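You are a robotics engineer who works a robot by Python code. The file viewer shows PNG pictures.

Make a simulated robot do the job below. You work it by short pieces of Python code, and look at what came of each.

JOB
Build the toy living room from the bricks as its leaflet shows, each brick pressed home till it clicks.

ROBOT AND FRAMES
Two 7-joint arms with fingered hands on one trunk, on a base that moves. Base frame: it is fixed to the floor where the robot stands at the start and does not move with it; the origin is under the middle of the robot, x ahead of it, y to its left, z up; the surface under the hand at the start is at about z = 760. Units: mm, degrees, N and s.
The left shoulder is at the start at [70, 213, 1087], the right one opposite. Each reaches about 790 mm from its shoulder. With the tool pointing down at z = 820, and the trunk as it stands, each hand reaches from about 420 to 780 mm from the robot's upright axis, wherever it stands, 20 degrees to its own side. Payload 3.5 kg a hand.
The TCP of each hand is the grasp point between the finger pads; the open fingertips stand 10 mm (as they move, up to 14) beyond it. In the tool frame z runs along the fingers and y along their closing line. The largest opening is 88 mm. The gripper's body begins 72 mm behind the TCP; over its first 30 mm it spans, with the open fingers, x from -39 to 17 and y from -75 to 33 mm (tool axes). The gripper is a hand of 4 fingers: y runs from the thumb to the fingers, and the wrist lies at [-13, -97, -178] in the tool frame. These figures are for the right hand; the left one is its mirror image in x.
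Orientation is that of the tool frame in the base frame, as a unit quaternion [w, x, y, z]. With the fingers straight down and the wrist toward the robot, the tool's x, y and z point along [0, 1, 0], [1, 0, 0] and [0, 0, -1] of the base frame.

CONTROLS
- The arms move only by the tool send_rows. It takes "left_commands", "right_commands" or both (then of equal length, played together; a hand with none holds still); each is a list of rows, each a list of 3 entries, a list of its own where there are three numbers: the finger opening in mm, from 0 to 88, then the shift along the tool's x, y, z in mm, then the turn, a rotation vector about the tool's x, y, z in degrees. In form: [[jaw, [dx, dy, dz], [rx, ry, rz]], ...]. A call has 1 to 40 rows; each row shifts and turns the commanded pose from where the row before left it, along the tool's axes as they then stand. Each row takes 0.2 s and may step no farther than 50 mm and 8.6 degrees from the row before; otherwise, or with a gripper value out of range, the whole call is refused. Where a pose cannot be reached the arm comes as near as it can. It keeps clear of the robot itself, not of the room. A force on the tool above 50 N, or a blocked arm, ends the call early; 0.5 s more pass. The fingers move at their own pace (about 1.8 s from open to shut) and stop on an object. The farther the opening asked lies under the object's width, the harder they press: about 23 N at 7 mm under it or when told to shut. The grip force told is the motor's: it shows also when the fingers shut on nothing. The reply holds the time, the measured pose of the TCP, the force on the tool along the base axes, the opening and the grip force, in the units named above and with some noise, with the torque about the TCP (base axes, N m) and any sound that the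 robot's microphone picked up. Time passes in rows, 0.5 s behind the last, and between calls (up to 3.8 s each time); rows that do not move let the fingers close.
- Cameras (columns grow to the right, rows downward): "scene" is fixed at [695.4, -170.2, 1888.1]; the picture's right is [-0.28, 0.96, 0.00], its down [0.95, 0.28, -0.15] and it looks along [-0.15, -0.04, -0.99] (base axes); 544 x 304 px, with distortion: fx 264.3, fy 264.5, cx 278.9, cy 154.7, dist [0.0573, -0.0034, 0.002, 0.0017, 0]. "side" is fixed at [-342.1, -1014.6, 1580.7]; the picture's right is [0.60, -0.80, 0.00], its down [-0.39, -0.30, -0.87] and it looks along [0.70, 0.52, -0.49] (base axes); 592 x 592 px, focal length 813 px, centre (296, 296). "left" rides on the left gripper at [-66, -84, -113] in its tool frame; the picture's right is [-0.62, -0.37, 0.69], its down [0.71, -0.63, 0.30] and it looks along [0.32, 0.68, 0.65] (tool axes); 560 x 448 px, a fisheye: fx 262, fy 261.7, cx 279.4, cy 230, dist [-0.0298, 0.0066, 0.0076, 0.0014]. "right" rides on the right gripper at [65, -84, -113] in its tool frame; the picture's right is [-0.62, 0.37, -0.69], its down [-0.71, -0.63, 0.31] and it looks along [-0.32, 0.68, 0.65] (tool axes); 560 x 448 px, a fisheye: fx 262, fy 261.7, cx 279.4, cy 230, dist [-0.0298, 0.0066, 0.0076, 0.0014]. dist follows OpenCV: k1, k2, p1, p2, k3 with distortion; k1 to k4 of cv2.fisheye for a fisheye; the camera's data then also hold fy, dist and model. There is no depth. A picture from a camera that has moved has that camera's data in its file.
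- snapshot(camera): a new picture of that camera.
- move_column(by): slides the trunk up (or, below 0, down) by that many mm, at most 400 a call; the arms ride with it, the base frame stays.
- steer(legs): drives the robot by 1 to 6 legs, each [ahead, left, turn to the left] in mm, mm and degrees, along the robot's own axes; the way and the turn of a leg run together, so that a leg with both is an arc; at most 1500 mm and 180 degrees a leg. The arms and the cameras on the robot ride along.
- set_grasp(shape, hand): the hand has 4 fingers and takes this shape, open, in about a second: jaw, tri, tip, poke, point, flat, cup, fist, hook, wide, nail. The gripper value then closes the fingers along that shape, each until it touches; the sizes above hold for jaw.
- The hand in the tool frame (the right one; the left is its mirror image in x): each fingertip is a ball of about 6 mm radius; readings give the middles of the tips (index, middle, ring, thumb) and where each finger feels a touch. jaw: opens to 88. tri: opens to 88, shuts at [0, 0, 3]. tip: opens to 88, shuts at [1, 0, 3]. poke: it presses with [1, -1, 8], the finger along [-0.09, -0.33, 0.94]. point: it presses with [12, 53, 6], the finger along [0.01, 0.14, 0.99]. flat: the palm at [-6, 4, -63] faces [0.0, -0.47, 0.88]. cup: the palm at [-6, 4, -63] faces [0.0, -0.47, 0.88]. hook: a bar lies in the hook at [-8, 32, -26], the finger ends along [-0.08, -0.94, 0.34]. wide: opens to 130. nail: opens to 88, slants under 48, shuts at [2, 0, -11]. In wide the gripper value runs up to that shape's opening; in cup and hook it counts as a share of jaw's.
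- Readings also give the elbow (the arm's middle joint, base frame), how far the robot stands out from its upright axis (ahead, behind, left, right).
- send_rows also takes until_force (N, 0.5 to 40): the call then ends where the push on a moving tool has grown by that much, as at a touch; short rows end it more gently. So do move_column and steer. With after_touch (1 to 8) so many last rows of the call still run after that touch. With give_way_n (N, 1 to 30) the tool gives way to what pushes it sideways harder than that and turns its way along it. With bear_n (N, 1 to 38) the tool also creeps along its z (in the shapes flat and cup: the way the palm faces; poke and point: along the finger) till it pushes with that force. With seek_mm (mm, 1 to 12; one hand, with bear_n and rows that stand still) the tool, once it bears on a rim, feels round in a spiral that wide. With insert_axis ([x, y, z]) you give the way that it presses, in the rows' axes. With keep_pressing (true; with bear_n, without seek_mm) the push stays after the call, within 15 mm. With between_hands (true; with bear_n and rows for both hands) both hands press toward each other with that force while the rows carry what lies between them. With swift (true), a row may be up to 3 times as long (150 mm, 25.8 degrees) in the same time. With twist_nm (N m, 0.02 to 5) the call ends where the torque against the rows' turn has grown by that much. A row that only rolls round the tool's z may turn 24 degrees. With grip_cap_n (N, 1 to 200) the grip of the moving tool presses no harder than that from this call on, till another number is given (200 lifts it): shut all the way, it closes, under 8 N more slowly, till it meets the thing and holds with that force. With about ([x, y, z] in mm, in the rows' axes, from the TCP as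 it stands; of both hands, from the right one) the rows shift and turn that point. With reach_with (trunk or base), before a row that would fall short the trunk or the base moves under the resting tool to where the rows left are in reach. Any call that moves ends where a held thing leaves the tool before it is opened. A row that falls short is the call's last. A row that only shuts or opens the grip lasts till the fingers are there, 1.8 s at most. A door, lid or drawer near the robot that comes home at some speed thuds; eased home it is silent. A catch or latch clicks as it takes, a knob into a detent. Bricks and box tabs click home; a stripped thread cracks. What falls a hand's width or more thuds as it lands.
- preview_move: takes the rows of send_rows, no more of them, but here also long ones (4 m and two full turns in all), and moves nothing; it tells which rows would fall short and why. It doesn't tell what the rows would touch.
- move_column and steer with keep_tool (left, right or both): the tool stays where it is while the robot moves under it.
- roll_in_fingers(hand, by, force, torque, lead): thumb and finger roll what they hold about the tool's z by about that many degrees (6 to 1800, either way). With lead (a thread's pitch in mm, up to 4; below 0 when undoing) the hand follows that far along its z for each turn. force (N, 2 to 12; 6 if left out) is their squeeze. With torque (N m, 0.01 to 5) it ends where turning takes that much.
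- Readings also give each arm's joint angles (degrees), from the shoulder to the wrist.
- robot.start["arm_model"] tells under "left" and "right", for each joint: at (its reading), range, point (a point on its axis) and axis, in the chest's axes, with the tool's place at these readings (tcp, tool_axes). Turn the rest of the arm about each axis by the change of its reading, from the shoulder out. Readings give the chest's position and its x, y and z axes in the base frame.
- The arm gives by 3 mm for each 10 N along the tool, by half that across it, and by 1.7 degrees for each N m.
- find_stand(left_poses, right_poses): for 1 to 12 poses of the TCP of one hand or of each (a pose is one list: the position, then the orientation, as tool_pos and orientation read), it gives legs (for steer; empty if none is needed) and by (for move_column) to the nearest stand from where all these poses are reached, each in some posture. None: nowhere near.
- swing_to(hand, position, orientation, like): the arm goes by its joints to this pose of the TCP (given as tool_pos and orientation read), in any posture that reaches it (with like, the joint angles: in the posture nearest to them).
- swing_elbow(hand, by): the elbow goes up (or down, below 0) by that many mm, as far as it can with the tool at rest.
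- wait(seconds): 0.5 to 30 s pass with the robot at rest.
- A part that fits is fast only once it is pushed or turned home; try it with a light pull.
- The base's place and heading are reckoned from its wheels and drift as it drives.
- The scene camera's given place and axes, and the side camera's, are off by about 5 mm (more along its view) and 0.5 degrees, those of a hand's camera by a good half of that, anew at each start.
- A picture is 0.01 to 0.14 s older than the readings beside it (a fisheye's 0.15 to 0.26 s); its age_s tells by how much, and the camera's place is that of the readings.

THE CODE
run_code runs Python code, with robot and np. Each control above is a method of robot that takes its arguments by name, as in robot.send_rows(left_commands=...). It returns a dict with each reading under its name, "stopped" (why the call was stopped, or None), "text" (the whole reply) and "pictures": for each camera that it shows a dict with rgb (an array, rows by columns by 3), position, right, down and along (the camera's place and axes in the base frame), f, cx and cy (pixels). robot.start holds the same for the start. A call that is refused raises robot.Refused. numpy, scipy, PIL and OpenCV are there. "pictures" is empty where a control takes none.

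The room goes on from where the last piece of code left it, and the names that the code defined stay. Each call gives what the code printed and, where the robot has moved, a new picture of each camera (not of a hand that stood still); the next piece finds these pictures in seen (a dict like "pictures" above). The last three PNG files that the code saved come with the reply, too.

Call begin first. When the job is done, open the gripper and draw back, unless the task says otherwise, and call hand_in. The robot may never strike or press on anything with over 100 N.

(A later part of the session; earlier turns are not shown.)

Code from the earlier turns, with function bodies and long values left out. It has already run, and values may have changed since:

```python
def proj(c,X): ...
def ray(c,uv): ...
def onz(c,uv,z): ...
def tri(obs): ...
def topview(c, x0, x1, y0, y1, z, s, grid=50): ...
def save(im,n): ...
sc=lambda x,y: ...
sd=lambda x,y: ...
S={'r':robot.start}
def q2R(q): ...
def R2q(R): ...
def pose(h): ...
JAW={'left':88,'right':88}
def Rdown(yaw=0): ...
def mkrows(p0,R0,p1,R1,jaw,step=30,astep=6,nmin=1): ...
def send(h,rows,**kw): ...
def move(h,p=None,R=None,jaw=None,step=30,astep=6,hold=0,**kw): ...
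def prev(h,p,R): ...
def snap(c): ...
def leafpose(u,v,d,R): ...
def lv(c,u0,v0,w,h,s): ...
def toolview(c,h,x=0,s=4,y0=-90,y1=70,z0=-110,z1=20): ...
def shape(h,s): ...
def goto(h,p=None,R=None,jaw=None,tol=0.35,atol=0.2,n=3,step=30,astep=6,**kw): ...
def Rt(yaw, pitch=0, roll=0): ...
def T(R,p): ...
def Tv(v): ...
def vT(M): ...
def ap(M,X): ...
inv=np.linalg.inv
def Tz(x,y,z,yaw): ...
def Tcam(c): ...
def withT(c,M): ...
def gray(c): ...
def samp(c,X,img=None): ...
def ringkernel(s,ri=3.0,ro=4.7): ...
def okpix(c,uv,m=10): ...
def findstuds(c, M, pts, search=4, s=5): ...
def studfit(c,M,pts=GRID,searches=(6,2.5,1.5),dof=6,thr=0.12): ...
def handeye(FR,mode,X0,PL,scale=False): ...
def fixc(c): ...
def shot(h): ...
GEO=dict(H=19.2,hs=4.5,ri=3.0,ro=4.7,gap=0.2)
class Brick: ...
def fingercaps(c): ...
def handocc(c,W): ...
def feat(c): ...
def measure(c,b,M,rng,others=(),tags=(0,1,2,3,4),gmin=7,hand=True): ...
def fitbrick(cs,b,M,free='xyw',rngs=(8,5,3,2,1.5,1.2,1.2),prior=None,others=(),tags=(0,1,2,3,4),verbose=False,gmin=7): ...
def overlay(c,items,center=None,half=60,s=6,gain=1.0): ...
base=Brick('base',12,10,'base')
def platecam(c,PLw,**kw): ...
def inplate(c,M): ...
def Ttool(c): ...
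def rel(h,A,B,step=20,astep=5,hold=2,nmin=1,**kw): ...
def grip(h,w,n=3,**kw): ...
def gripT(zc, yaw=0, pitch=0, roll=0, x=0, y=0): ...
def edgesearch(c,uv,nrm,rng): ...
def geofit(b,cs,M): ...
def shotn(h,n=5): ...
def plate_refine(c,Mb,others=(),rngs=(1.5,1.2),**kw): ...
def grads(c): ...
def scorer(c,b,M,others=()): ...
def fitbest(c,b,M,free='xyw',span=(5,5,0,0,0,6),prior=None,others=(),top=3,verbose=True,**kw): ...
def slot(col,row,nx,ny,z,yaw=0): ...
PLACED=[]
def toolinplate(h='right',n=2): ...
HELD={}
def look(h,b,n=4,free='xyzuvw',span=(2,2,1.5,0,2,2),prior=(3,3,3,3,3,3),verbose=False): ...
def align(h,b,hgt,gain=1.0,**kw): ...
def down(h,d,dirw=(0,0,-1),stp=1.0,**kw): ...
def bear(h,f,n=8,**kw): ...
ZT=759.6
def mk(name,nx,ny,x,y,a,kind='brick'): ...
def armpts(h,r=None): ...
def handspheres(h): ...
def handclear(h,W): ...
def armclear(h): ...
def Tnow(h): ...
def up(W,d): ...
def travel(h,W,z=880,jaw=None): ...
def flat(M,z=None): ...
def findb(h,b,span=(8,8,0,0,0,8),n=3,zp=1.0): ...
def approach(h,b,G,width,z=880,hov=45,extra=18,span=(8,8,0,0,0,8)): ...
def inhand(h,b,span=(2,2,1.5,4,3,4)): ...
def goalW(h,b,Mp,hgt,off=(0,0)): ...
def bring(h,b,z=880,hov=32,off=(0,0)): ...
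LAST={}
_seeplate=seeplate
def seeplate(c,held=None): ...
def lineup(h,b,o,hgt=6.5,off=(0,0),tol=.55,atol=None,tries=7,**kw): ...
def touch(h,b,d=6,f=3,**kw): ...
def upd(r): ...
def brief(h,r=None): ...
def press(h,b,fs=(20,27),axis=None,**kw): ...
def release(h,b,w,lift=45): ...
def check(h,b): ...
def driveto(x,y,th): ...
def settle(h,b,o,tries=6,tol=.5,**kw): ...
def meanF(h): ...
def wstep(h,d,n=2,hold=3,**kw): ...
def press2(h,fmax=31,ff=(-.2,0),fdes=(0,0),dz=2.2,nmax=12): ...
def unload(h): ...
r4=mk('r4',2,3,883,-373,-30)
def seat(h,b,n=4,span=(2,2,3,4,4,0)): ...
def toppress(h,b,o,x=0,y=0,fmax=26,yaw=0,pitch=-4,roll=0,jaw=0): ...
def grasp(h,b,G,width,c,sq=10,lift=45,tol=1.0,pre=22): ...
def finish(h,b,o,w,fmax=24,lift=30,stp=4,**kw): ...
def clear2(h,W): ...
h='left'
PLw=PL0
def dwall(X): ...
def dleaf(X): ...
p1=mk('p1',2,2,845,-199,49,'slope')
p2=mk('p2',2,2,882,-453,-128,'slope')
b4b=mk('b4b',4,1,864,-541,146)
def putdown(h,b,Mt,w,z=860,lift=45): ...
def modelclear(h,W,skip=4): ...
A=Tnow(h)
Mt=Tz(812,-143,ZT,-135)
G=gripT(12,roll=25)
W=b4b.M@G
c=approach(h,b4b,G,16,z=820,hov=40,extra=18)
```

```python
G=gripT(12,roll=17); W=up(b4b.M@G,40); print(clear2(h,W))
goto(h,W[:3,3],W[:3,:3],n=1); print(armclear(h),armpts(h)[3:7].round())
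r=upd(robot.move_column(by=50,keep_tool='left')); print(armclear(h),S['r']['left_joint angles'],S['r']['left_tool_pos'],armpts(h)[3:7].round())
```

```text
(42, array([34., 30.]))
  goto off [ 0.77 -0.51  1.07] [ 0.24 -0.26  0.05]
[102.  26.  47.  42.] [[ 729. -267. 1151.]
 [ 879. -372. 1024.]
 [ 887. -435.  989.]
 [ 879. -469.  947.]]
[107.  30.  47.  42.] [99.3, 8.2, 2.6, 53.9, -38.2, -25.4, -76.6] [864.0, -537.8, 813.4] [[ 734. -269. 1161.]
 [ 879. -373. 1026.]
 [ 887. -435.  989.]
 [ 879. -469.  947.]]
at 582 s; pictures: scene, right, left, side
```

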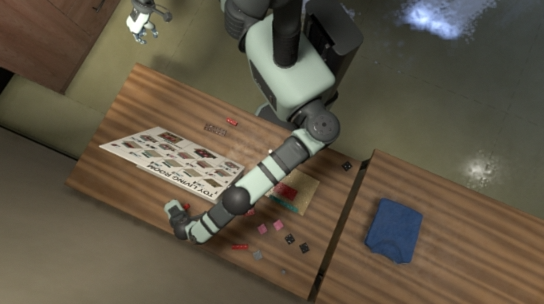

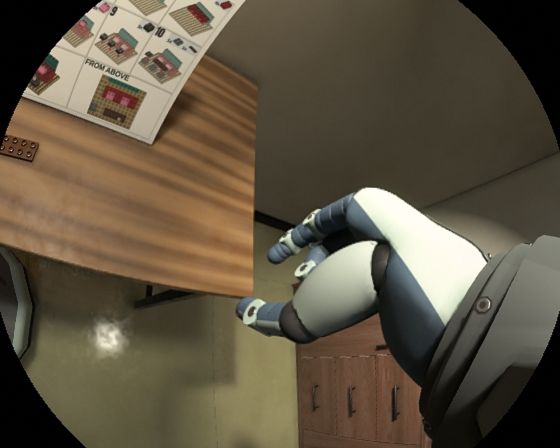

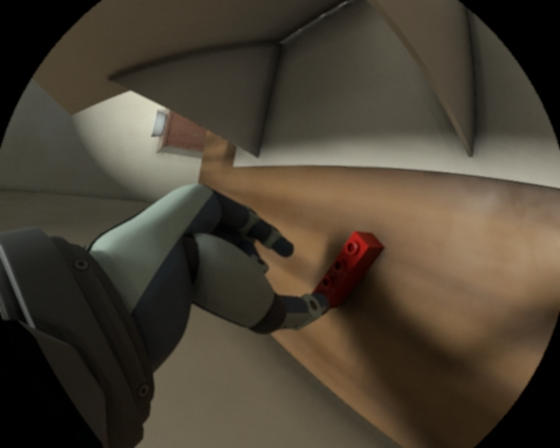

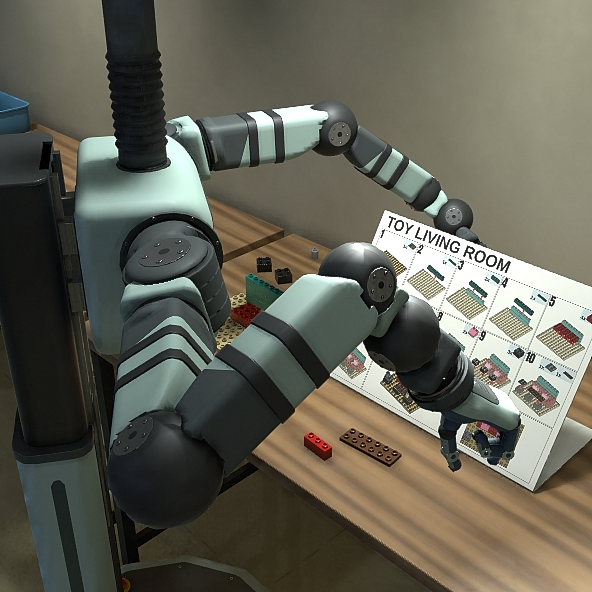

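```python
c,s=findb(h,b4b,(4,4,0,0,0,3))
c,M=grasp(h,b4b,G,16,c,sq=14,tol=1.5,pre=20)
A=Tnow(h); move(h,[875,-450,830],A[:3,:3]); print(armclear(h)); move(h,[880,-340,840],A[:3,:3]); print(armclear(h))
Mt=Tz(878,-322,ZT,-145); W=Mt@inv(HELD[h]); print(clear2(h,W),clear2(h,up(W,60)),modelclear(h,W)); prev(h,W[:3,3],W[:3,:3])
```

```text
find b4b [ 865.58 -537.63  759.86  144.23] moved [-1.07 -0.19  0.29] n 208 0.81 score 0.61
 find b4b [ 864.99 -537.25  758.96  144.22] moved [ 0.7   0.04 -0.  ] n 178 0.85 score 0.6
 find b4b [ 865.7  -538.35  759.74  144.06] moved [-1.22  0.47 -0.17] n 116 0.75 score 0.52
 tool off [-1.02 -0.46  0.34] F [0.2, 0.0, 0.5] clear [77. 12. 47. 42.]
 t 587.8 p [864.5, -537.5, 773.8] F [0.04, 0.04, -0.17] w 11.8 g 22.5 tips [-1.3, 9.7, 3.4] [0.0, -12.0, 2.9] touch [[-1.5, 7.5, 3.6], None, None, [0.0, -8.1, 2.3]]
b4b n 117 inl 0.85 rms 0.29 score 0.603 sd [0.28 0.35 0.4  0.54 0.38 0.3 ]
 slip [-0.01  0.73 -0.15 -2.36  0.31 -0.36] w 11.5
 tips in brick [  1.72   8.7   10.8    0.88 -13.03  10.66]
  off [ 2.7 -0.6  1.6] [-0.16 -0.07  0.1 ]
[167.  47.  47.  39.]
[189.  62.  58.  51.]
(59, array([ 75., 104.])) (39, array([ 80., 119.])) 82
every row is in reach
left fingertips at the last pose, as now bent (base frame): [[878.0, -332.0, 771.0], [863.0, -325.0, 823.0], [872.0, -316.0, 832.0], [865.0, -314.0, 771.0]]
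at 592 s; pictures: scene, left, side
```

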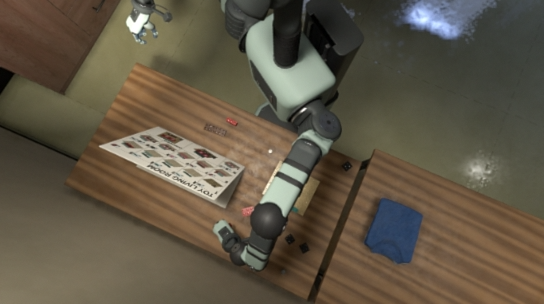

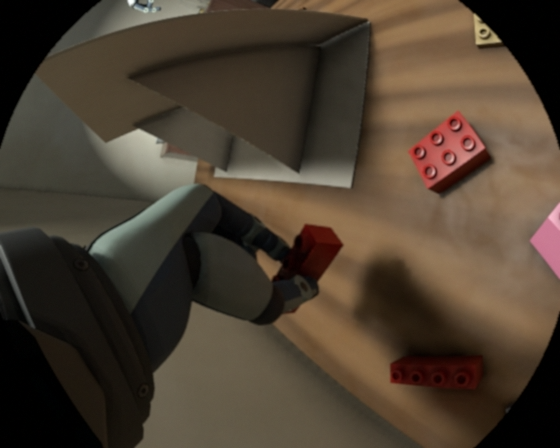

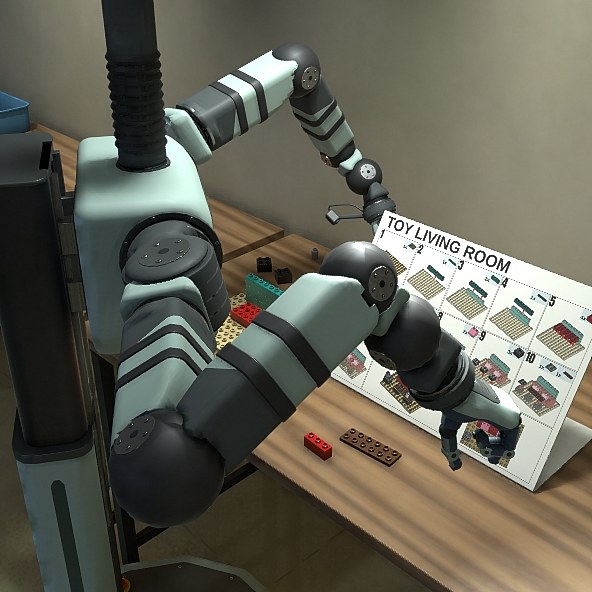

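```python
Mt=Tz(876,-282,ZT,-135); W=Mt@inv(HELD[h]); print(clear2(h,W),clear2(h,up(W,70)),modelclear(h,W))
c,s=putdown(h,b4b,Mt,32,z=830)
G=gripT(10.5,yaw=90,y=4,roll=5); W=p1.M@G; print(clear2(h,W),modelclear(h,W))
c=approach(h,p1,G,32,z=850,hov=40,extra=16); print(S['r']['left_joint angles'])
save(overlay(c,[(p1,p1.M)],half=50,s=5,gain=1.3),'a.png')
```

```text
(68, array([ 91., 118.])) (51, array([100., 138.])) 66
 clear [202.  75.  81.  62.]
b4b n 120 inl 0.82 rms 0.3 score 0.525 sd [0.31 0.36 0.41 0.57 0.34 0.27]
 slip [ 0.23 -0.03 -0.03  0.82 -0.35  0.93] w 11.5
  [stopped: stopped in row 8 (left hand): the force on the tool changed by as much as was asked; the comman ]
 find b4b [ 877.34 -281.28  758.96 -135.28] moved [-1.45  0.44 -0.28] n 227 0.81 score 0.59
(67, array([49., 32.])) 86
 clear [186.  84.  82.  66.]
 find p1 [ 845.86 -198.7   759.16   47.79] moved [ 0.94  1.17 -0.4 ] n 135 0.64 score 0.46
[118.1, 35.3, -27.8, 88.7, -51.0, -38.7, -109.8]
at 610 s; pictures: scene, left, side, a.png
```

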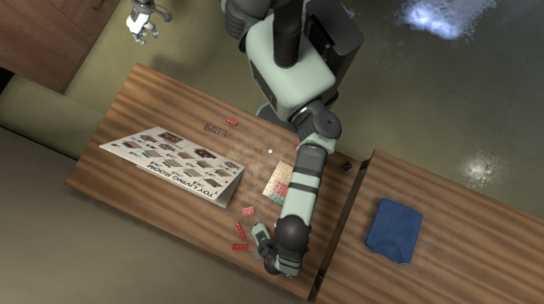

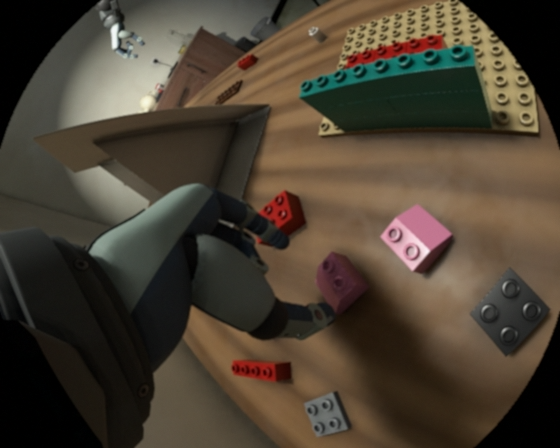

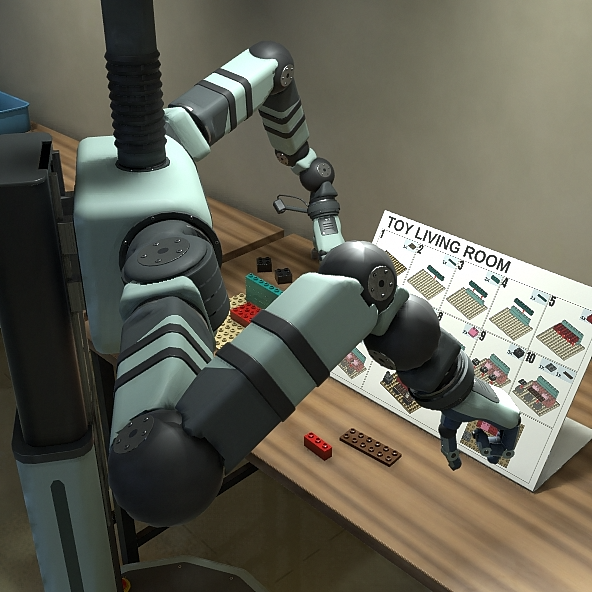

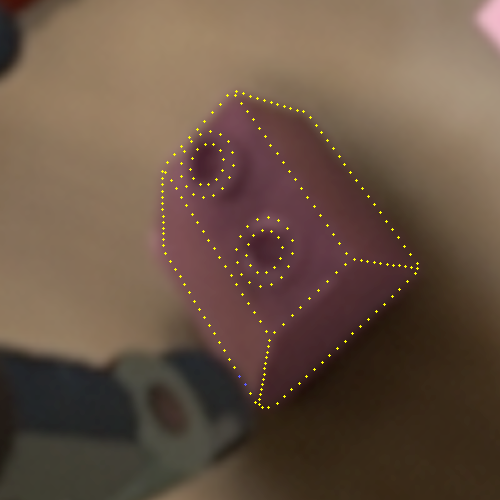

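```python
for lip in (3.6,4.5,5.3,6,6.6,7.5):
    GEO['lip']=lip; s=[]
    for b in (p1,p2):
        M,info=fitbest(c,b,b.M,free='xyzw',span=(2,2,0,0,0,3),verbose=False); s+=[round(info['score'],3),info['inl'],round(M[2,3],1)]
    print(lip,s)
```

```text
3.6 [0.463, 0.65, np.float64(758.5), 0.671, 0.82, np.float64(759.1)]
4.5 [0.469, 0.68, np.float64(758.4), 0.673, 0.86, np.float64(758.9)]
5.3 [0.475, 0.7, np.float64(757.8), 0.679, 0.86, np.float64(758.7)]
6 [0.475, 0.73, np.float64(757.6), 0.682, 0.93, np.float64(758.4)]
6.6 [0.477, 0.73, np.float64(757.7), 0.683, 0.93, np.float64(758.1)]
7.5 [0.475, 0.77, np.float64(757.3), 0.682, 0.87, np.float64(757.7)]
at 610 s; pictures: none, as the robot has not moved
```

```python
GEO['lip']=6.4
c,s=findb(h,p1,(3,3,0,0,0,3))
r=rel(h,Ttool(c),p1.M@G,step=8); assert not r['stopped']
HELD[h]=inv(G); grip(h,36,3); grip(h,18,5); brief(h); down(h,-45,stp=8); grip(h,18,2); c,M=inhand(h,p1)
Mt=Tz(862,-200,ZT,150); W=Mt@inv(HELD[h]); print(clear2(h,W),clear2(h,up(W,50)),modelclear(h,W),np.degrees(np.arctan2(W[1,1],W[0,1]))); prev(h,W[:3,3],W[:3,:3])
```

```text
find p1 [ 845.77 -198.8   758.52   48.64] moved [-0.14 -0.    0.85] n 146 0.73 score 0.47
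 t 614.8 p [842.2, -196.4, 772.2] F [0.18, 0.11, 0.06] w 22.4 g 15.5 tips [1.4, 19.7, 3.3] [-0.5, -19.2, 2.8] touch [[1.3, 16.2, 3.2], None, None, [-0.5, -14.9, 3.7]]
p1 n 117 inl 0.8 rms 0.29 score 0.551 sd [0.46 0.29 0.53 0.39 0.59 0.38]
 slip [-0.8   0.84  0.25  0.8  -0.36  2.96] w 23.0
(97, array([174., 197.])) (97, array([179., 207.])) 35 -32.961909302449236
every row is in reach
left fingertips at the last pose, as now bent (base frame): [[875.0, -211.0, 768.0], [859.0, -200.0, 820.0], [864.0, -187.0, 828.0], [842.0, -192.0, 768.0]]
at 617 s; pictures: scene, left, side
```

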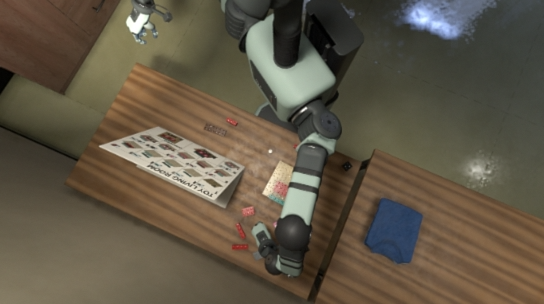

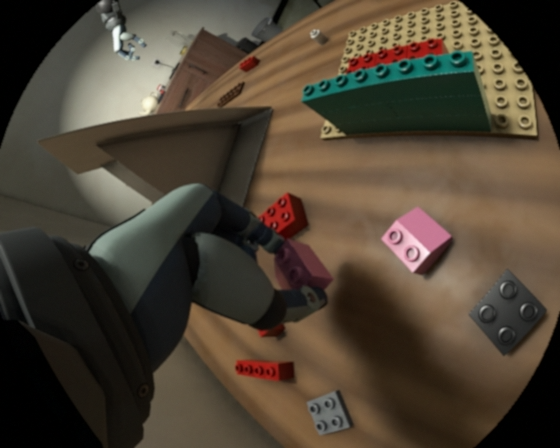

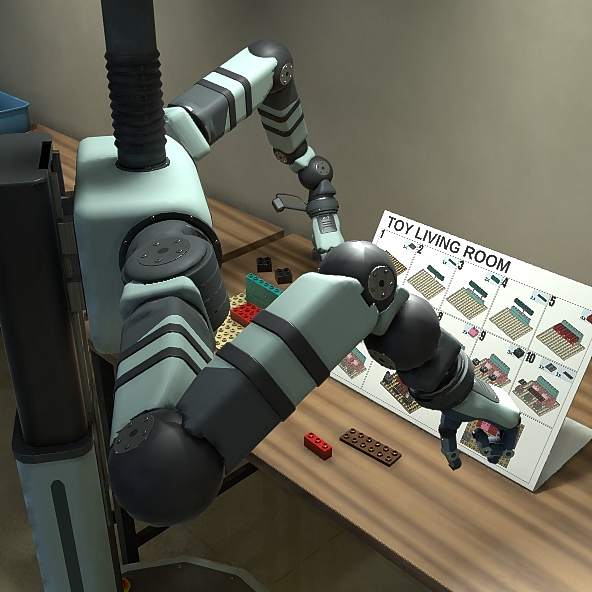

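```python
Mt=Tz(856,-203,ZT,150); c,s=putdown(h,p1,Mt,46,z=825)
move(h,[850,-170,900],Rt(-35)); move(h,[815,-150,1010],Rt(-35))
r=upd(robot.move_column(by=-50)); print(r['left_tool_pos'],r['right_tool_pos'])
X_,Y_,TH=S['r']['robot x, y, heading']; r=upd(robot.steer(legs=[[0,0,-5-TH]])); driveto(135,-40,-5)
h='right'
move(h,[520,-300,930],Rt(-10)); goto(h,[650,-150,885],Rt(-12),n=1)
c=shotn(h,3); PL0=PLw.copy(); M,ip=seeplate(c); print(vT(inv(PL0)@M),ip['studs'],ip['outline'],armclear(h),S['r']['right_joint angles'])
```

```text
clear [195. 175. 161. 103.]
p1 n 120 inl 0.81 rms 0.31 score 0.569 sd [0.63 0.35 0.66 0.42 0.57 0.43]
 slip [-0.18 -0.44  0.25 -1.03 -0.35 -0.83] w 22.7
  [stopped: stopped in row 9 (left hand): the force on the tool changed by as much as was asked; the comman ]
 find p1 [ 855.69 -204.11  759.37  145.92] moved [-0.28  1.11 -4.08] n 176 0.87 score 0.61
[812.8, -148.9, 962.4] [298.8, -770.6, 961.3]
base [130.6, -45.3, -5.2] R [453.2, -483.9, 960.2] L [513.8, 321.3, 961.8] clear [482. 406. 298. 186.] [654. 646. 580. 510.]
  off [ -46.9 -118.3   22.1] [ 0.54 -0.29  2.71]
  goto off [-177.3 -269.    66.8] [ 0.54 -0.3   4.78]
[-0.51  3.14 -2.34  0.3   0.11  0.  ] (77, 77) (279, 1.0) [463. 390. 285. 173.] [80.0, 91.3, 129.5, 139.9, 84.8, 5.9, -39.3]
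at 641 s; pictures: scene, right, left, side
```

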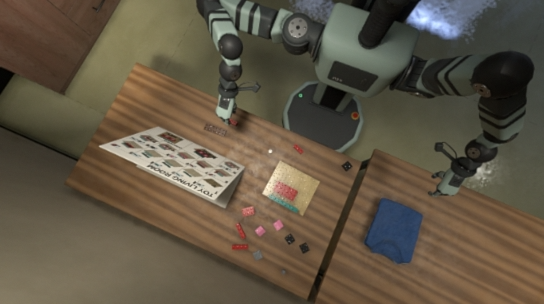

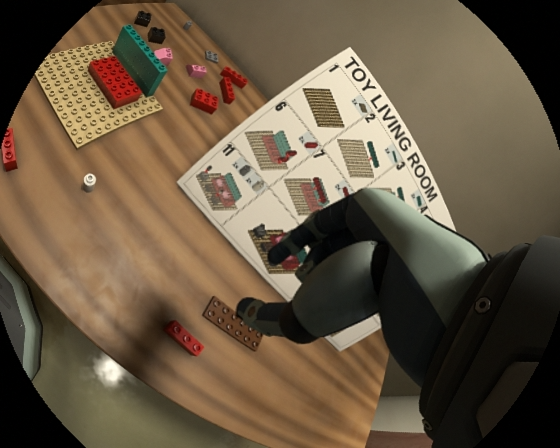

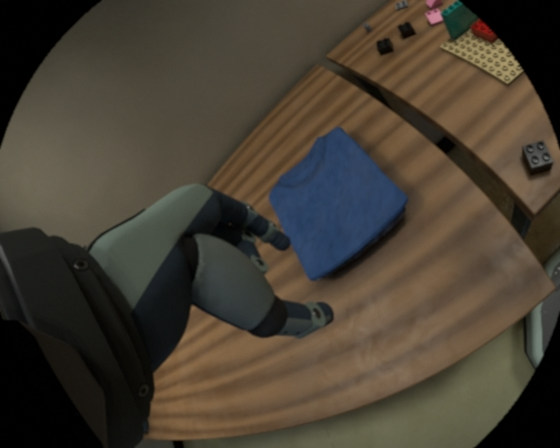

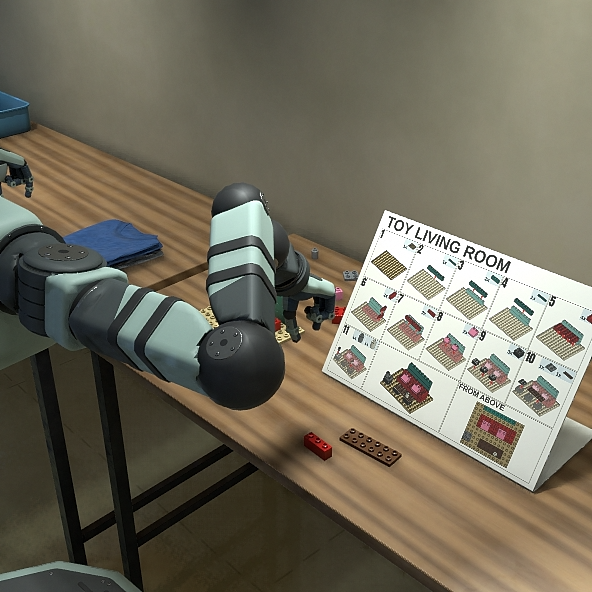

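```python
r=upd(robot.swing_elbow(hand='right',by=250)); print(r['right_joint angles'],r['right_elbow'],r['right_tool_pos'])
if r['right_elbow'][2]<1230:
    r=upd(robot.swing_to(hand='right',position=[520,-300,990],orientation=R2q(Rt(0)),like=[145,10,15,115,20,0,0])); print(r['right_joint angles'],r['right_elbow'],r['right_tool_pos'])
prev(h,[650,-150,885],Rt(-12))
```

```text
[80.0, 91.3, 129.5, 139.9, 84.8, 5.9, -39.3] [173.7, -554.7, 1111.2] [472.7, -419.0, 951.7]
[156.6, 54.8, 47.6, 139.3, 63.2, 1.1, -16.5] [256.9, -492.2, 1261.4] [519.3, -299.0, 990.3]
every row is in reach
right fingertips at the last pose, as now bent (base frame): [[671.0, -156.0, 882.0], [646.0, -157.0, 924.0], [641.0, -170.0, 931.0], [630.0, -147.0, 882.0]]
at 645 s; pictures: scene, right, side
```

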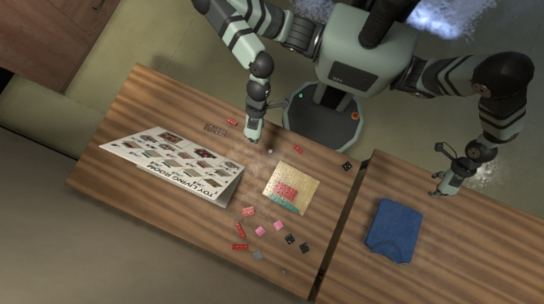

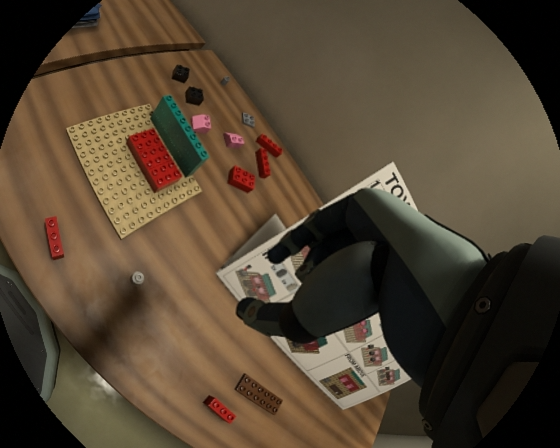

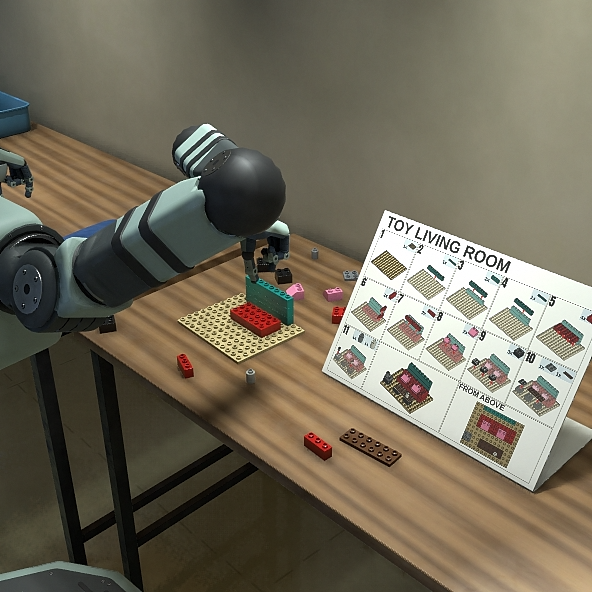

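```python
goto(h,[660,-150,885],Rt(-12),n=1)
c=shotn(h,3); PL0=PLw.copy(); M,ip=seeplate(c); print(vT(M),ip['studs'],ip['outline'],armclear(h),S['r']['right_joint angles'])
G=gripT(14.5,pitch=-5); W=r4.M@G; print(clear2(h,W),modelclear(h,W)); prev(h,W[:3,3],W[:3,:3])
c=approach(h,r4,G,48,z=880,extra=14); print(S['r']['right_joint angles'])
c,M=grasp(h,r4,G,48,c,sq=18)
```

```text
goto off [ 2.  -3.   0.7] [-0.09 -0.07 -0.02]
[ 652.66 -132.91  760.13   -0.24   -0.04 -101.74] (76, 79) (337, 1.0) [337. 287. 209. 162.] [123.4, 8.8, 51.5, 103.3, 56.5, 11.7, 7.9]
(98, array([161., 204.])) 35
every row is in reach
right fingertips at the last pose, as now bent (base frame): [[804.0, -292.0, 773.0], [784.0, -272.0, 813.0], [770.0, -276.0, 820.0], [783.0, -256.0, 771.0]]
 clear [260. 183.  98.  79.]
 find r4 [ 794.67 -272.87  759.73 -150.59] moved [-1.61 -2.23 -0.39] n 263 0.76 score 0.58
[90.3, -17.2, 12.7, 20.9, 63.1, -28.3, 18.6]
 find r4 [ 794.4  -274.39  759.46 -150.54] moved [0.98 1.19 0.05] n 258 0.74 score 0.56
 find r4 [ 794.22 -274.78  759.19 -150.13] moved [0.35 0.25 0.41] n 226 0.71 score 0.51
 tool off [ 1.34  0.94 -0.68] F [-0.4, -0.1, -0.5] clear [248. 168. 103.  99.]
 find r4 [ 795.48 -275.59  759.43 -150.15] moved [-0.69  1.32 -0.03] n 237 0.67 score 0.5
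 tool off [-0.09 -0.22  0.46] F [0.1, 0.1, 0.1] clear [249. 169. 102.  99.]
 t 658.0 p [795.5, -275.9, 776.1] F [-0.01, -0.13, -0.1] w 35.4 g 22.4 tips [0.8, 27.3, 3.7] [2.5, -27.1, 2.6] touch [[1.3, 24.0, 3.8], None, None, [2.0, -24.2, 2.6]]
r4 n 228 inl 0.82 rms 0.32 score 0.613 sd [0.16 0.28 0.31 0.32 0.25 0.19]
 slip [-0.32  0.67  0.96  0.86 -0.43  1.01] w 36.8
 tips in brick [  0.05  27.15  14.41   0.44 -26.98  11.14]
at 661 s; pictures: scene, right, side
```

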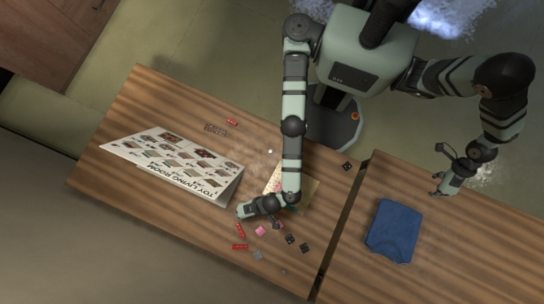

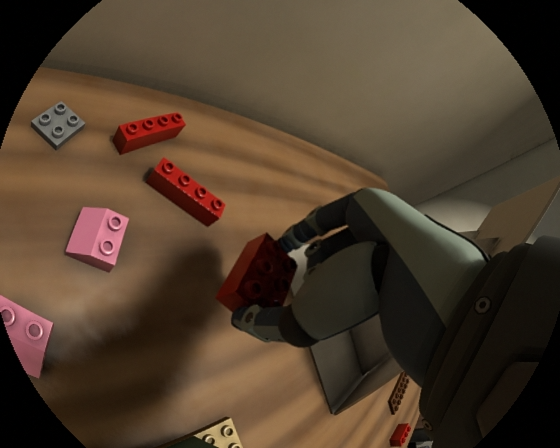

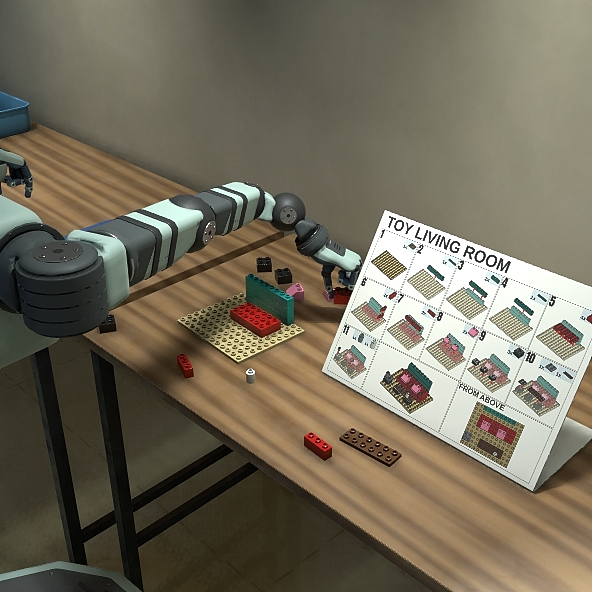

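```python
o=bring(h,r4,z=875,hov=50,off=(-5,-8))
o,ok=lineup(h,r4,o,26,off=(-4,-6),tol=1.8,atol=4)
o,ok=lineup(h,r4,o,8,off=(-3,-3),tol=1.2,atol=2)
o,ok=lineup(h,r4,o,off=(-.3,0),tries=5); print(ok,vT(PLw)); brief(h)
if ok: ok,o=finish(h,r4,o,47,fmax=15)
```

```text
err [-4.96 -6.64 47.09  0.94  2.71 -2.24] slip [-1.58 -0.42 -2.    0.82  2.46 -2.53] | n 113 0.5 0.33 | pl (66, 66) (136, 0.97)
 err [-6.11 -4.94 27.79 -0.84 -0.13  3.75] slip [-3.12 -0.8   1.58 -0.73  0.05  4.33] | n 167 0.62 0.38 | pl (61, 61) (212, 0.93)
 err [-3.3  -3.87 24.61  1.13  2.01 -6.89] slip [ 0.64  1.82 -0.86  1.04  2.21 -7.14] | n 218 0.77 0.58 | pl (63, 63) (215, 0.95)
 err [-4.01 -6.54 26.8   0.01 -0.4   1.16] slip [ 0.27 -0.04  0.18  0.02 -0.25  1.23] | n 242 0.81 0.58 | pl (62, 62) (223, 0.92)
 err [-1.53 -3.5   7.91 -0.04 -0.76  2.8 ] slip [ 1.24 -0.01 -0.07 -0.03 -1.05  2.77] | n 215 0.75 0.51 | pl (58, 58) (184, 0.94)
 err [-0.98 -2.75  8.69  0.51 -1.29 -2.33] slip [ 2.15  0.32  0.62  0.43 -1.22 -3.15] | n 221 0.76 0.53 | pl (59, 59) (188, 0.95)
 err [-1.86 -3.01  8.16 -0.16 -0.66  1.52] slip [ 0.82 -0.11  0.05  0.09 -0.48  1.52] | n 220 0.75 0.52 | pl (57, 57) (197, 0.94)
 err [-0.7  -0.55  6.44 -0.1  -0.32  2.37] slip [ 0.16 -0.23 -0.02 -0.4  -0.39  2.21] | n 222 0.8 0.55 | pl (57, 57) (192, 0.95)
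 err [-1.39  0.4   5.93 -0.34  0.61  0.4 ] slip [-0.65  0.2  -0.17  0.07  0.56 -0.13] | n 221 0.76 0.55 | pl (55, 56) (178, 0.95)
 err [ 0.04  0.14  6.09 -0.04  0.06  0.13] slip [ 0.06  0.21 -0.15  0.15 -0.    0.13] | n 225 0.78 0.56 | pl (56, 57) (178, 0.98)
True [ 651.6  -130.47  761.22   -0.14   -0.26 -101.86]
 t 676.2 p [684.4, -88.3, 790.3] F [-0.1, 0.1, -0.16] w 36.3 g 21.2 tips [0.4, 25.8, 3.3] [0.2, -27.3, 3.0] touch [[-0.4, 24.1, 3.2], None, None, [0.3, -24.1, 2.9]]
  [stopped: stopped in row 5 (right hand): the force on the tool changed by as much as was asked; the comma ]
 F [-1.0, -0.7, 1.1]
 err [-5.21  1.7   2.11 -0.57 -0.18 -3.43] slip [-0.09  1.59 -1.61 -0.51 -0.24 -4.16] | n 118 0.47 0.33 | pl (53, 53) (172, 0.95)
  F [-0.1, 0.29, 0.15]
 err [ 2.21 -2.96  3.84  0.28  0.88  5.24] slip [-1.5  -1.72  1.5   0.14  0.7   5.85] | n 233 0.79 0.54 | pl (48, 48) (52, 0.9)
  F [-0.07, -0.74, 0.51]
 err [ 2.14  0.23  4.01  8.25  0.16 -1.45] slip [ 1.84  0.22  0.39  0.97 -1.2  -5.21] | n 183 0.64 0.5 | pl (3, 7) (12, 0.42)
  F [-1.2, -1.11, 3.16]
 err [-0.54 -2.28  6.5   1.83 -4.55  1.77] slip [-0.64 -0.78  0.72  0.16  0.05  0.6 ] | n 216 0.8 0.56 | pl (2, 10) (50, 0.78)
  F [-1.49, 2.69, 7.72]
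 err [ 1.1   0.49  4.39 -7.25 -2.71  4.26] slip [ 2.09  0.85 -0.31  0.68 -5.56  1.99] | n 218 0.78 0.55 | pl (46, 46) (69, 0.87)
  F [-1.44, -1.52, 4.35]
 err [ 0.73  0.65  3.48 -0.53  0.49  2.9 ] slip [-2.48 -0.21  0.43 -0.18  0.52  2.92] | n 230 0.78 0.55 | pl (46, 46) (60, 0.88)
  F [-0.59, -1.89, 3.29]
 err [ 0.15  0.54  2.67 -0.4   0.23  0.22] slip [-0.32  0.24 -0.17  0.04 -0.04  0.33] | n 237 0.84 0.58 | pl (48, 48) (53, 0.91)
not settled
at 687 s; pictures: scene, right, side
```

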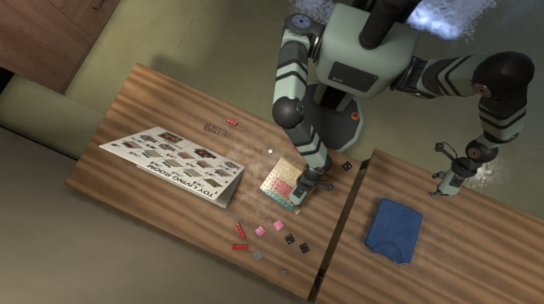

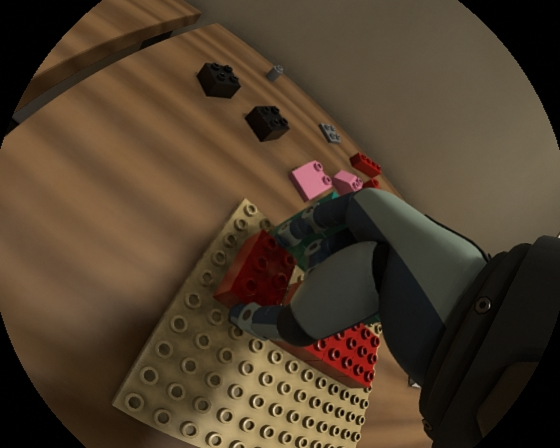

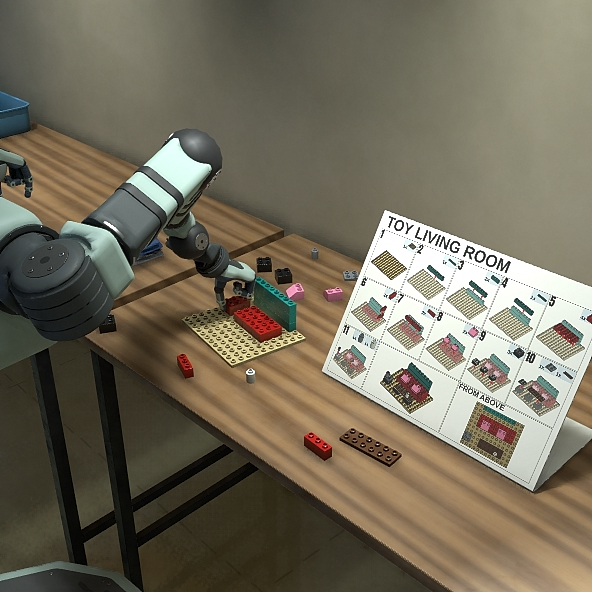

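```python
brief(h); r=down(h,-12,stp=2); grip(h,JAW[h],2); brief(h); r=down(h,-28,stp=5); grip(h,JAW[h],3); brief(h)
def platescore(c,M,held=None):
    oth=[(b,M@b.goal) for b in PLACED]+([held] if held else [])
    X,Tn,G_=base.edges(ap(inv(M),c['position']),ds=2,studs=False); k=X[:,2]>6; X,Tn=X[k],Tn[k]; W=ap(M,X); k=okpix(c,proj(c,W),6)&~handocc(c,W)
    for o_,Mo in oth: k&=~o_.hits(ap(inv(Mo),W),ap(inv(Mo),c['position']),eps=-.5)
    X,Tn,W=X[k],Tn[k],W[k]; uv=proj(c,W); t=proj(c,ap(M,X+.05*Tn))-uv; t/=np.linalg.norm(t,axis=1)[:,None]
    off,g=edgesearch(c,uv,np.stack([-t[:,1],t[:,0]],1),1.5); good=(g>7)&(abs(off)<1.0)
    sides=np.where(abs(Tn[:,0])>.5,np.where(X[:,1]>0,0,1),np.where(X[:,0]>0,2,3))
    return float(good.mean()),[(int((sides==i).sum()),round(float(good[sides==i].mean()),2)) for i in range(4) if (sides==i).sum()>5]
def globalplate(c,held=None,yaws=(0,-6,6,-12,12),sh=2):
    global PLw
    P0=PLw.copy(); best=None
    for a in yaws:
        PLw=P0@Tz(0,0,0,a)
        try: M,ip=_seeplate(c,held)
        except Exception as e: continue
        if best is None or ip['studs'][0]>best[0]: best=(ip['studs'][0],M)
    cand=[(platescore(c,best[1]@Tz(16*i,16*j,0,0),held),i,j) for i in range(-sh,sh+1) for j in range(-sh,sh+1)]; cand.sort(key=lambda x:-x[0][0]); print(cand[:3])
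    PLw=best[1]@Tz(16*cand[0][1],16*cand[0][2],0,0); return seeplate(c,held)
c=shotn(h,4); Mp,ip=globalplate(c,(r4,Ttool(c)@HELD[h])); print(vT(Mp),ip['studs'],ip['outline'])
save(overlay(c,[(b,Mp@b.goal) for b in PLACED]+[(base,Mp,(0,255,255))],center=Mp[:3,3],half=190,s=3,gain=1.4),'a.png')
```

```text
t 687.4 p [687.3, -90.0, 783.5] F [-0.59, -1.89, 3.29] w 37.3 g 23.1 tips [3.3, 26.7, 3.5] [2.0, -26.6, 2.9] touch [[4.4, 23.8, 2.5], None, None, [1.7, -24.6, 2.7]]
 t 689.4 p [685.4, -89.6, 796.0] F [0.19, 0.37, -0.19] w 37.0 g 23.1 tips [3.3, 26.7, 3.5] [5.0, -26.8, 2.8] touch [[3.6, 24.4, 2.7], None, None, [5.6, -24.3, 3.4]]
 t 691.7 p [685.3, -88.5, 822.7] F [-0.09, -0.08, 0.31] w 37.1 g 22.7 tips [3.3, 26.7, 3.5] [5.0, -26.8, 2.8] touch [[4.5, 23.9, 2.9], None, None, [4.2, -24.1, 2.5]]
[((0.9764705882352941, [(14, 0.86), (39, 1.0), (32, 1.0)]), 1, 0), ((0.8461538461538461, [(13, 0.38), (39, 1.0)]), 1, 2), ((0.6597938144329897, [(15, 0.53), (47, 0.85), (35, 0.46)]), 0, 0)]
[ 642.99 -134.91  759.11   -0.25   -0.01 -110.22] (64, 64) (121, 0.98)
at 692 s; pictures: scene, right, side, a.png
```

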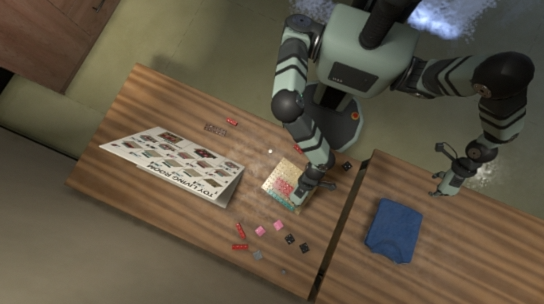

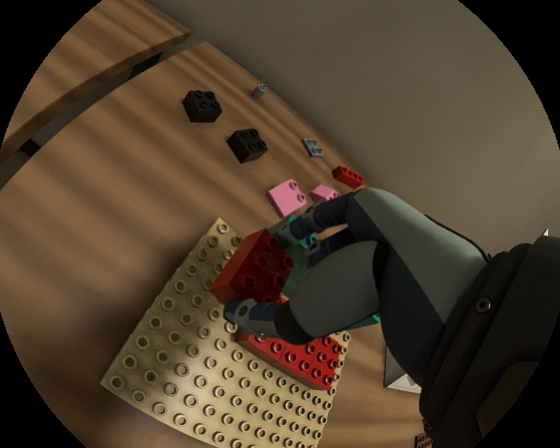

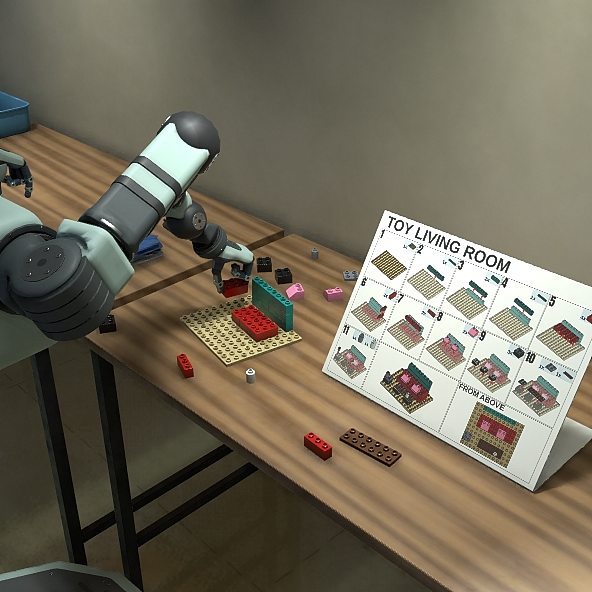

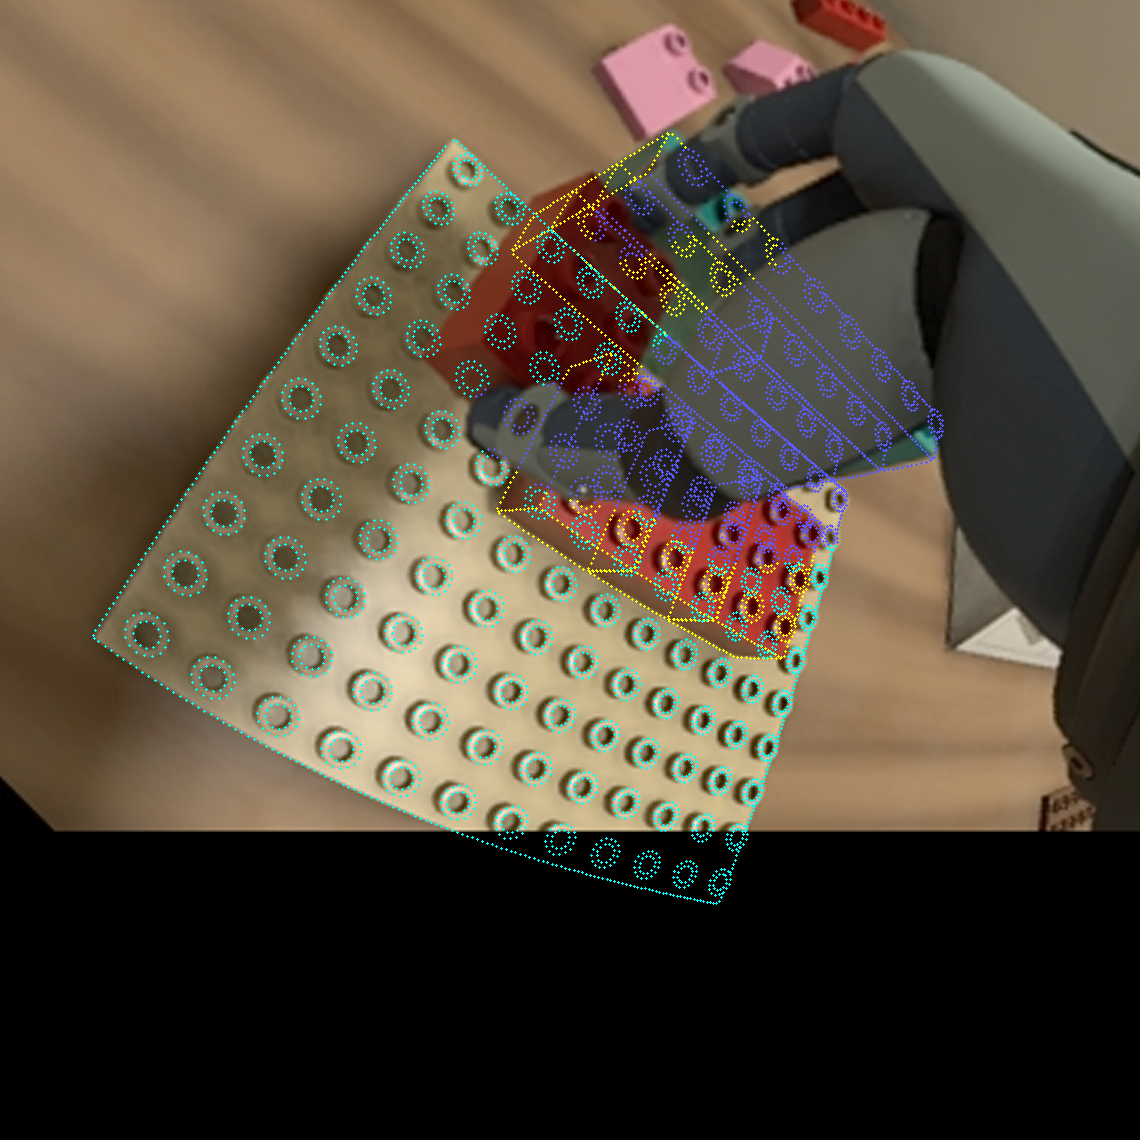

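```python
def seeplate(c,held=None):
    global PLw
    P0=PLw.copy()
    try:
        M,ip=_seeplate(c,held); ps=platescore(c,M,held); good=ps[0]>.8 and ip['studs'][0]>20 and ip['studs'][0]>.85*ip['studs'][1]
    except Exception as e: good=False; ps=None
    if not good:
        print('  plate search',ps); PLw=P0; best=None
        for a in (0,-6,6,-12,12):
            PLw=P0@Tz(0,0,0,a)
            try: M,ip=_seeplate(c,held)
            except Exception as e: continue
            if best is None or ip['studs'][0]>best[0]: best=(ip['studs'][0],M)
        cand=[(platescore(c,best[1]@Tz(16*i,16*j,0,0),held),i,j) for i in range(-2,3) for j in range(-2,3)]; cand.sort(key=lambda x:-x[0][0]); print('  ',cand[:2])
        PLw=best[1]@Tz(16*cand[0][1],16*cand[0][2],0,0); M,ip=_seeplate(c,held); ps=platescore(c,M,held)
        if ps[0]<.7 or ip['studs'][0]<15: PLw=P0; raise RuntimeError('plate lost')
    d=vT(inv(P0)@M)
    if np.hypot(d[0],d[1])>5 or abs(d[5])>2: print('  PLATE MOVED',d[[0,1,5]])
    ip['ps']=round(ps[0],2); LAST['ip']=ip; return M,ip
def look(h,b,n=4,free='xyzuvw',span=(2,2,1.5,0,2,2),prior=(3,3,3,3,3,3),verbose=False,smin=.45):
    c=shotn(h,n); Bg=HELD[h]
    Mp,ip=seeplate(c,(b,Ttool(c)@Bg)); oth=[(o,Mp@o.goal) for o in PLACED]
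    M,info=fitbest(c,b,Ttool(c)@Bg,free=free,span=span,prior=prior,others=oth,verbose=verbose,top=2)
    if info['score']<smin+.04 or info['inl']<.66:
        M2,i2=fitbest(c,b,Ttool(c)@Bg,free=free,span=(7,7,1.5,0,0,12 if b.kind!='round' else 0),prior=prior,others=oth,verbose=verbose,top=4)
        if i2['score']>info['score']: M,info=M2,i2
    Bn=inv(Ttool(c))@M; err=vT(inv(Mp@b.goal)@M); sl=vT(inv(Bg)@Bn)
    print(' err',err,'slip',sl.round(1),'| n',info['n'],info['inl'],round(info['score'],2),'| pl',ip['studs'][0],ip['ps']); LAST['o']=(c,M,Mp,err)
    assert info['score']>smin-.03,'weak brick fit'
    HELD[h]=Bn; return c,M,Mp,err
def settle(h,b,o,tries=5,tol=.5,**kw):
    for i in range(tries+1):
        c,M,Mp,err=o; atol=np.degrees(.7/max(b.half)); yawok=abs(err[5])<atol or b.kind=='round'
        if yawok and (abs(err[:2]).max()<tol and err[2]<4.4 or abs(err[:2]).max()<.7 and err[2]<3.2): return o,True
        if i==tries or abs(err[:2]).max()>2.2 or (abs(err[5])>4 and b.kind!='round'): break
        F=meanF(h)[2]
        A=Ttool(c); hg=min(err[2],3.9)+(-.3 if F<1.5 else (0 if F<4 else .8)); rel(h,A,goalW(h,b,Mp,hg),nmin=2,astep=1.5); print('  F',meanF(h))
        o=look(h,b,**kw)
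    wstep(h,[0,0,3.5]); return look(h,b,**kw),False
grip(h,33,5); brief(h)
o=look(h,r4)
o,ok=lineup(h,r4,o,45,off=(-5,-8),tol=2,atol=4)
o,ok=lineup(h,r4,o,26,off=(-4,-6),tol=1.8,atol=4)
o,ok=lineup(h,r4,o,8,off=(-3,-3),tol=1.2,atol=2)
o,ok=lineup(h,r4,o,off=(-.3,0),tries=5); print(ok,vT(PLw)); brief(h)
```

```text
t 693.2 p [685.3, -88.6, 822.7] F [-0.07, -0.18, -0.13] w 37.2 g 17.5 tips [-0.6, 25.4, 3.3] [3.0, -27.0, 2.7] touch [[-1.1, 24.2, 2.8], None, None, [2.7, -23.7, 2.4]]
 err [-12.07   0.08  41.15  -0.66   4.14  -5.77] slip [ 0.9 -0.1 -0.3 -0.1  4.  -7.6] | n 223 0.8 0.59 | pl 63 0.98
 err [-4.03 -8.72 45.22 -0.57 -1.29  4.57] slip [ 0.5 -0.9  0.6 -0.7 -1.1  4.7] | n 230 0.83 0.59 | pl 67 0.96
 err [-4.7  -8.08 45.42  0.13 -0.23  0.37] slip [ 0.1  0.3 -0.   0.3  0.1 -0.8] | n 216 0.86 0.59 | pl 65 0.97
 err [-4.7  -5.57 25.25  0.15  0.36  0.17] slip [ 0.   0.2 -0.2  0.1  0.   0.3] | n 221 0.79 0.57 | pl 60 0.92
 err [-3.61 -3.26  8.48 -0.1  -0.46  0.28] slip [-0.   0.   0.1 -0.1  0.   0.1] | n 230 0.78 0.54 | pl 59 0.93
 err [ 0.16  0.32  6.5   0.23  0.43 -0.17] slip [ 0.   0.2 -0.2  0.2  0.2  0.1] | n 219 0.77 0.51 | pl 56 1.0
True [ 643.54 -133.79  759.49   -0.29   -0.22 -110.26]
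 t 699.0 p [682.3, -97.6, 788.2] F [0.1, 0.32, 0.04] w 38.0 g 16.8 tips [0.8, 26.3, 3.2] [0.8, -26.8, 3.2] touch [[0.5, 23.5, 2.3], None, None, [0.9, -23.8, 3.7]]
at 699 s; pictures: scene, right, side
```

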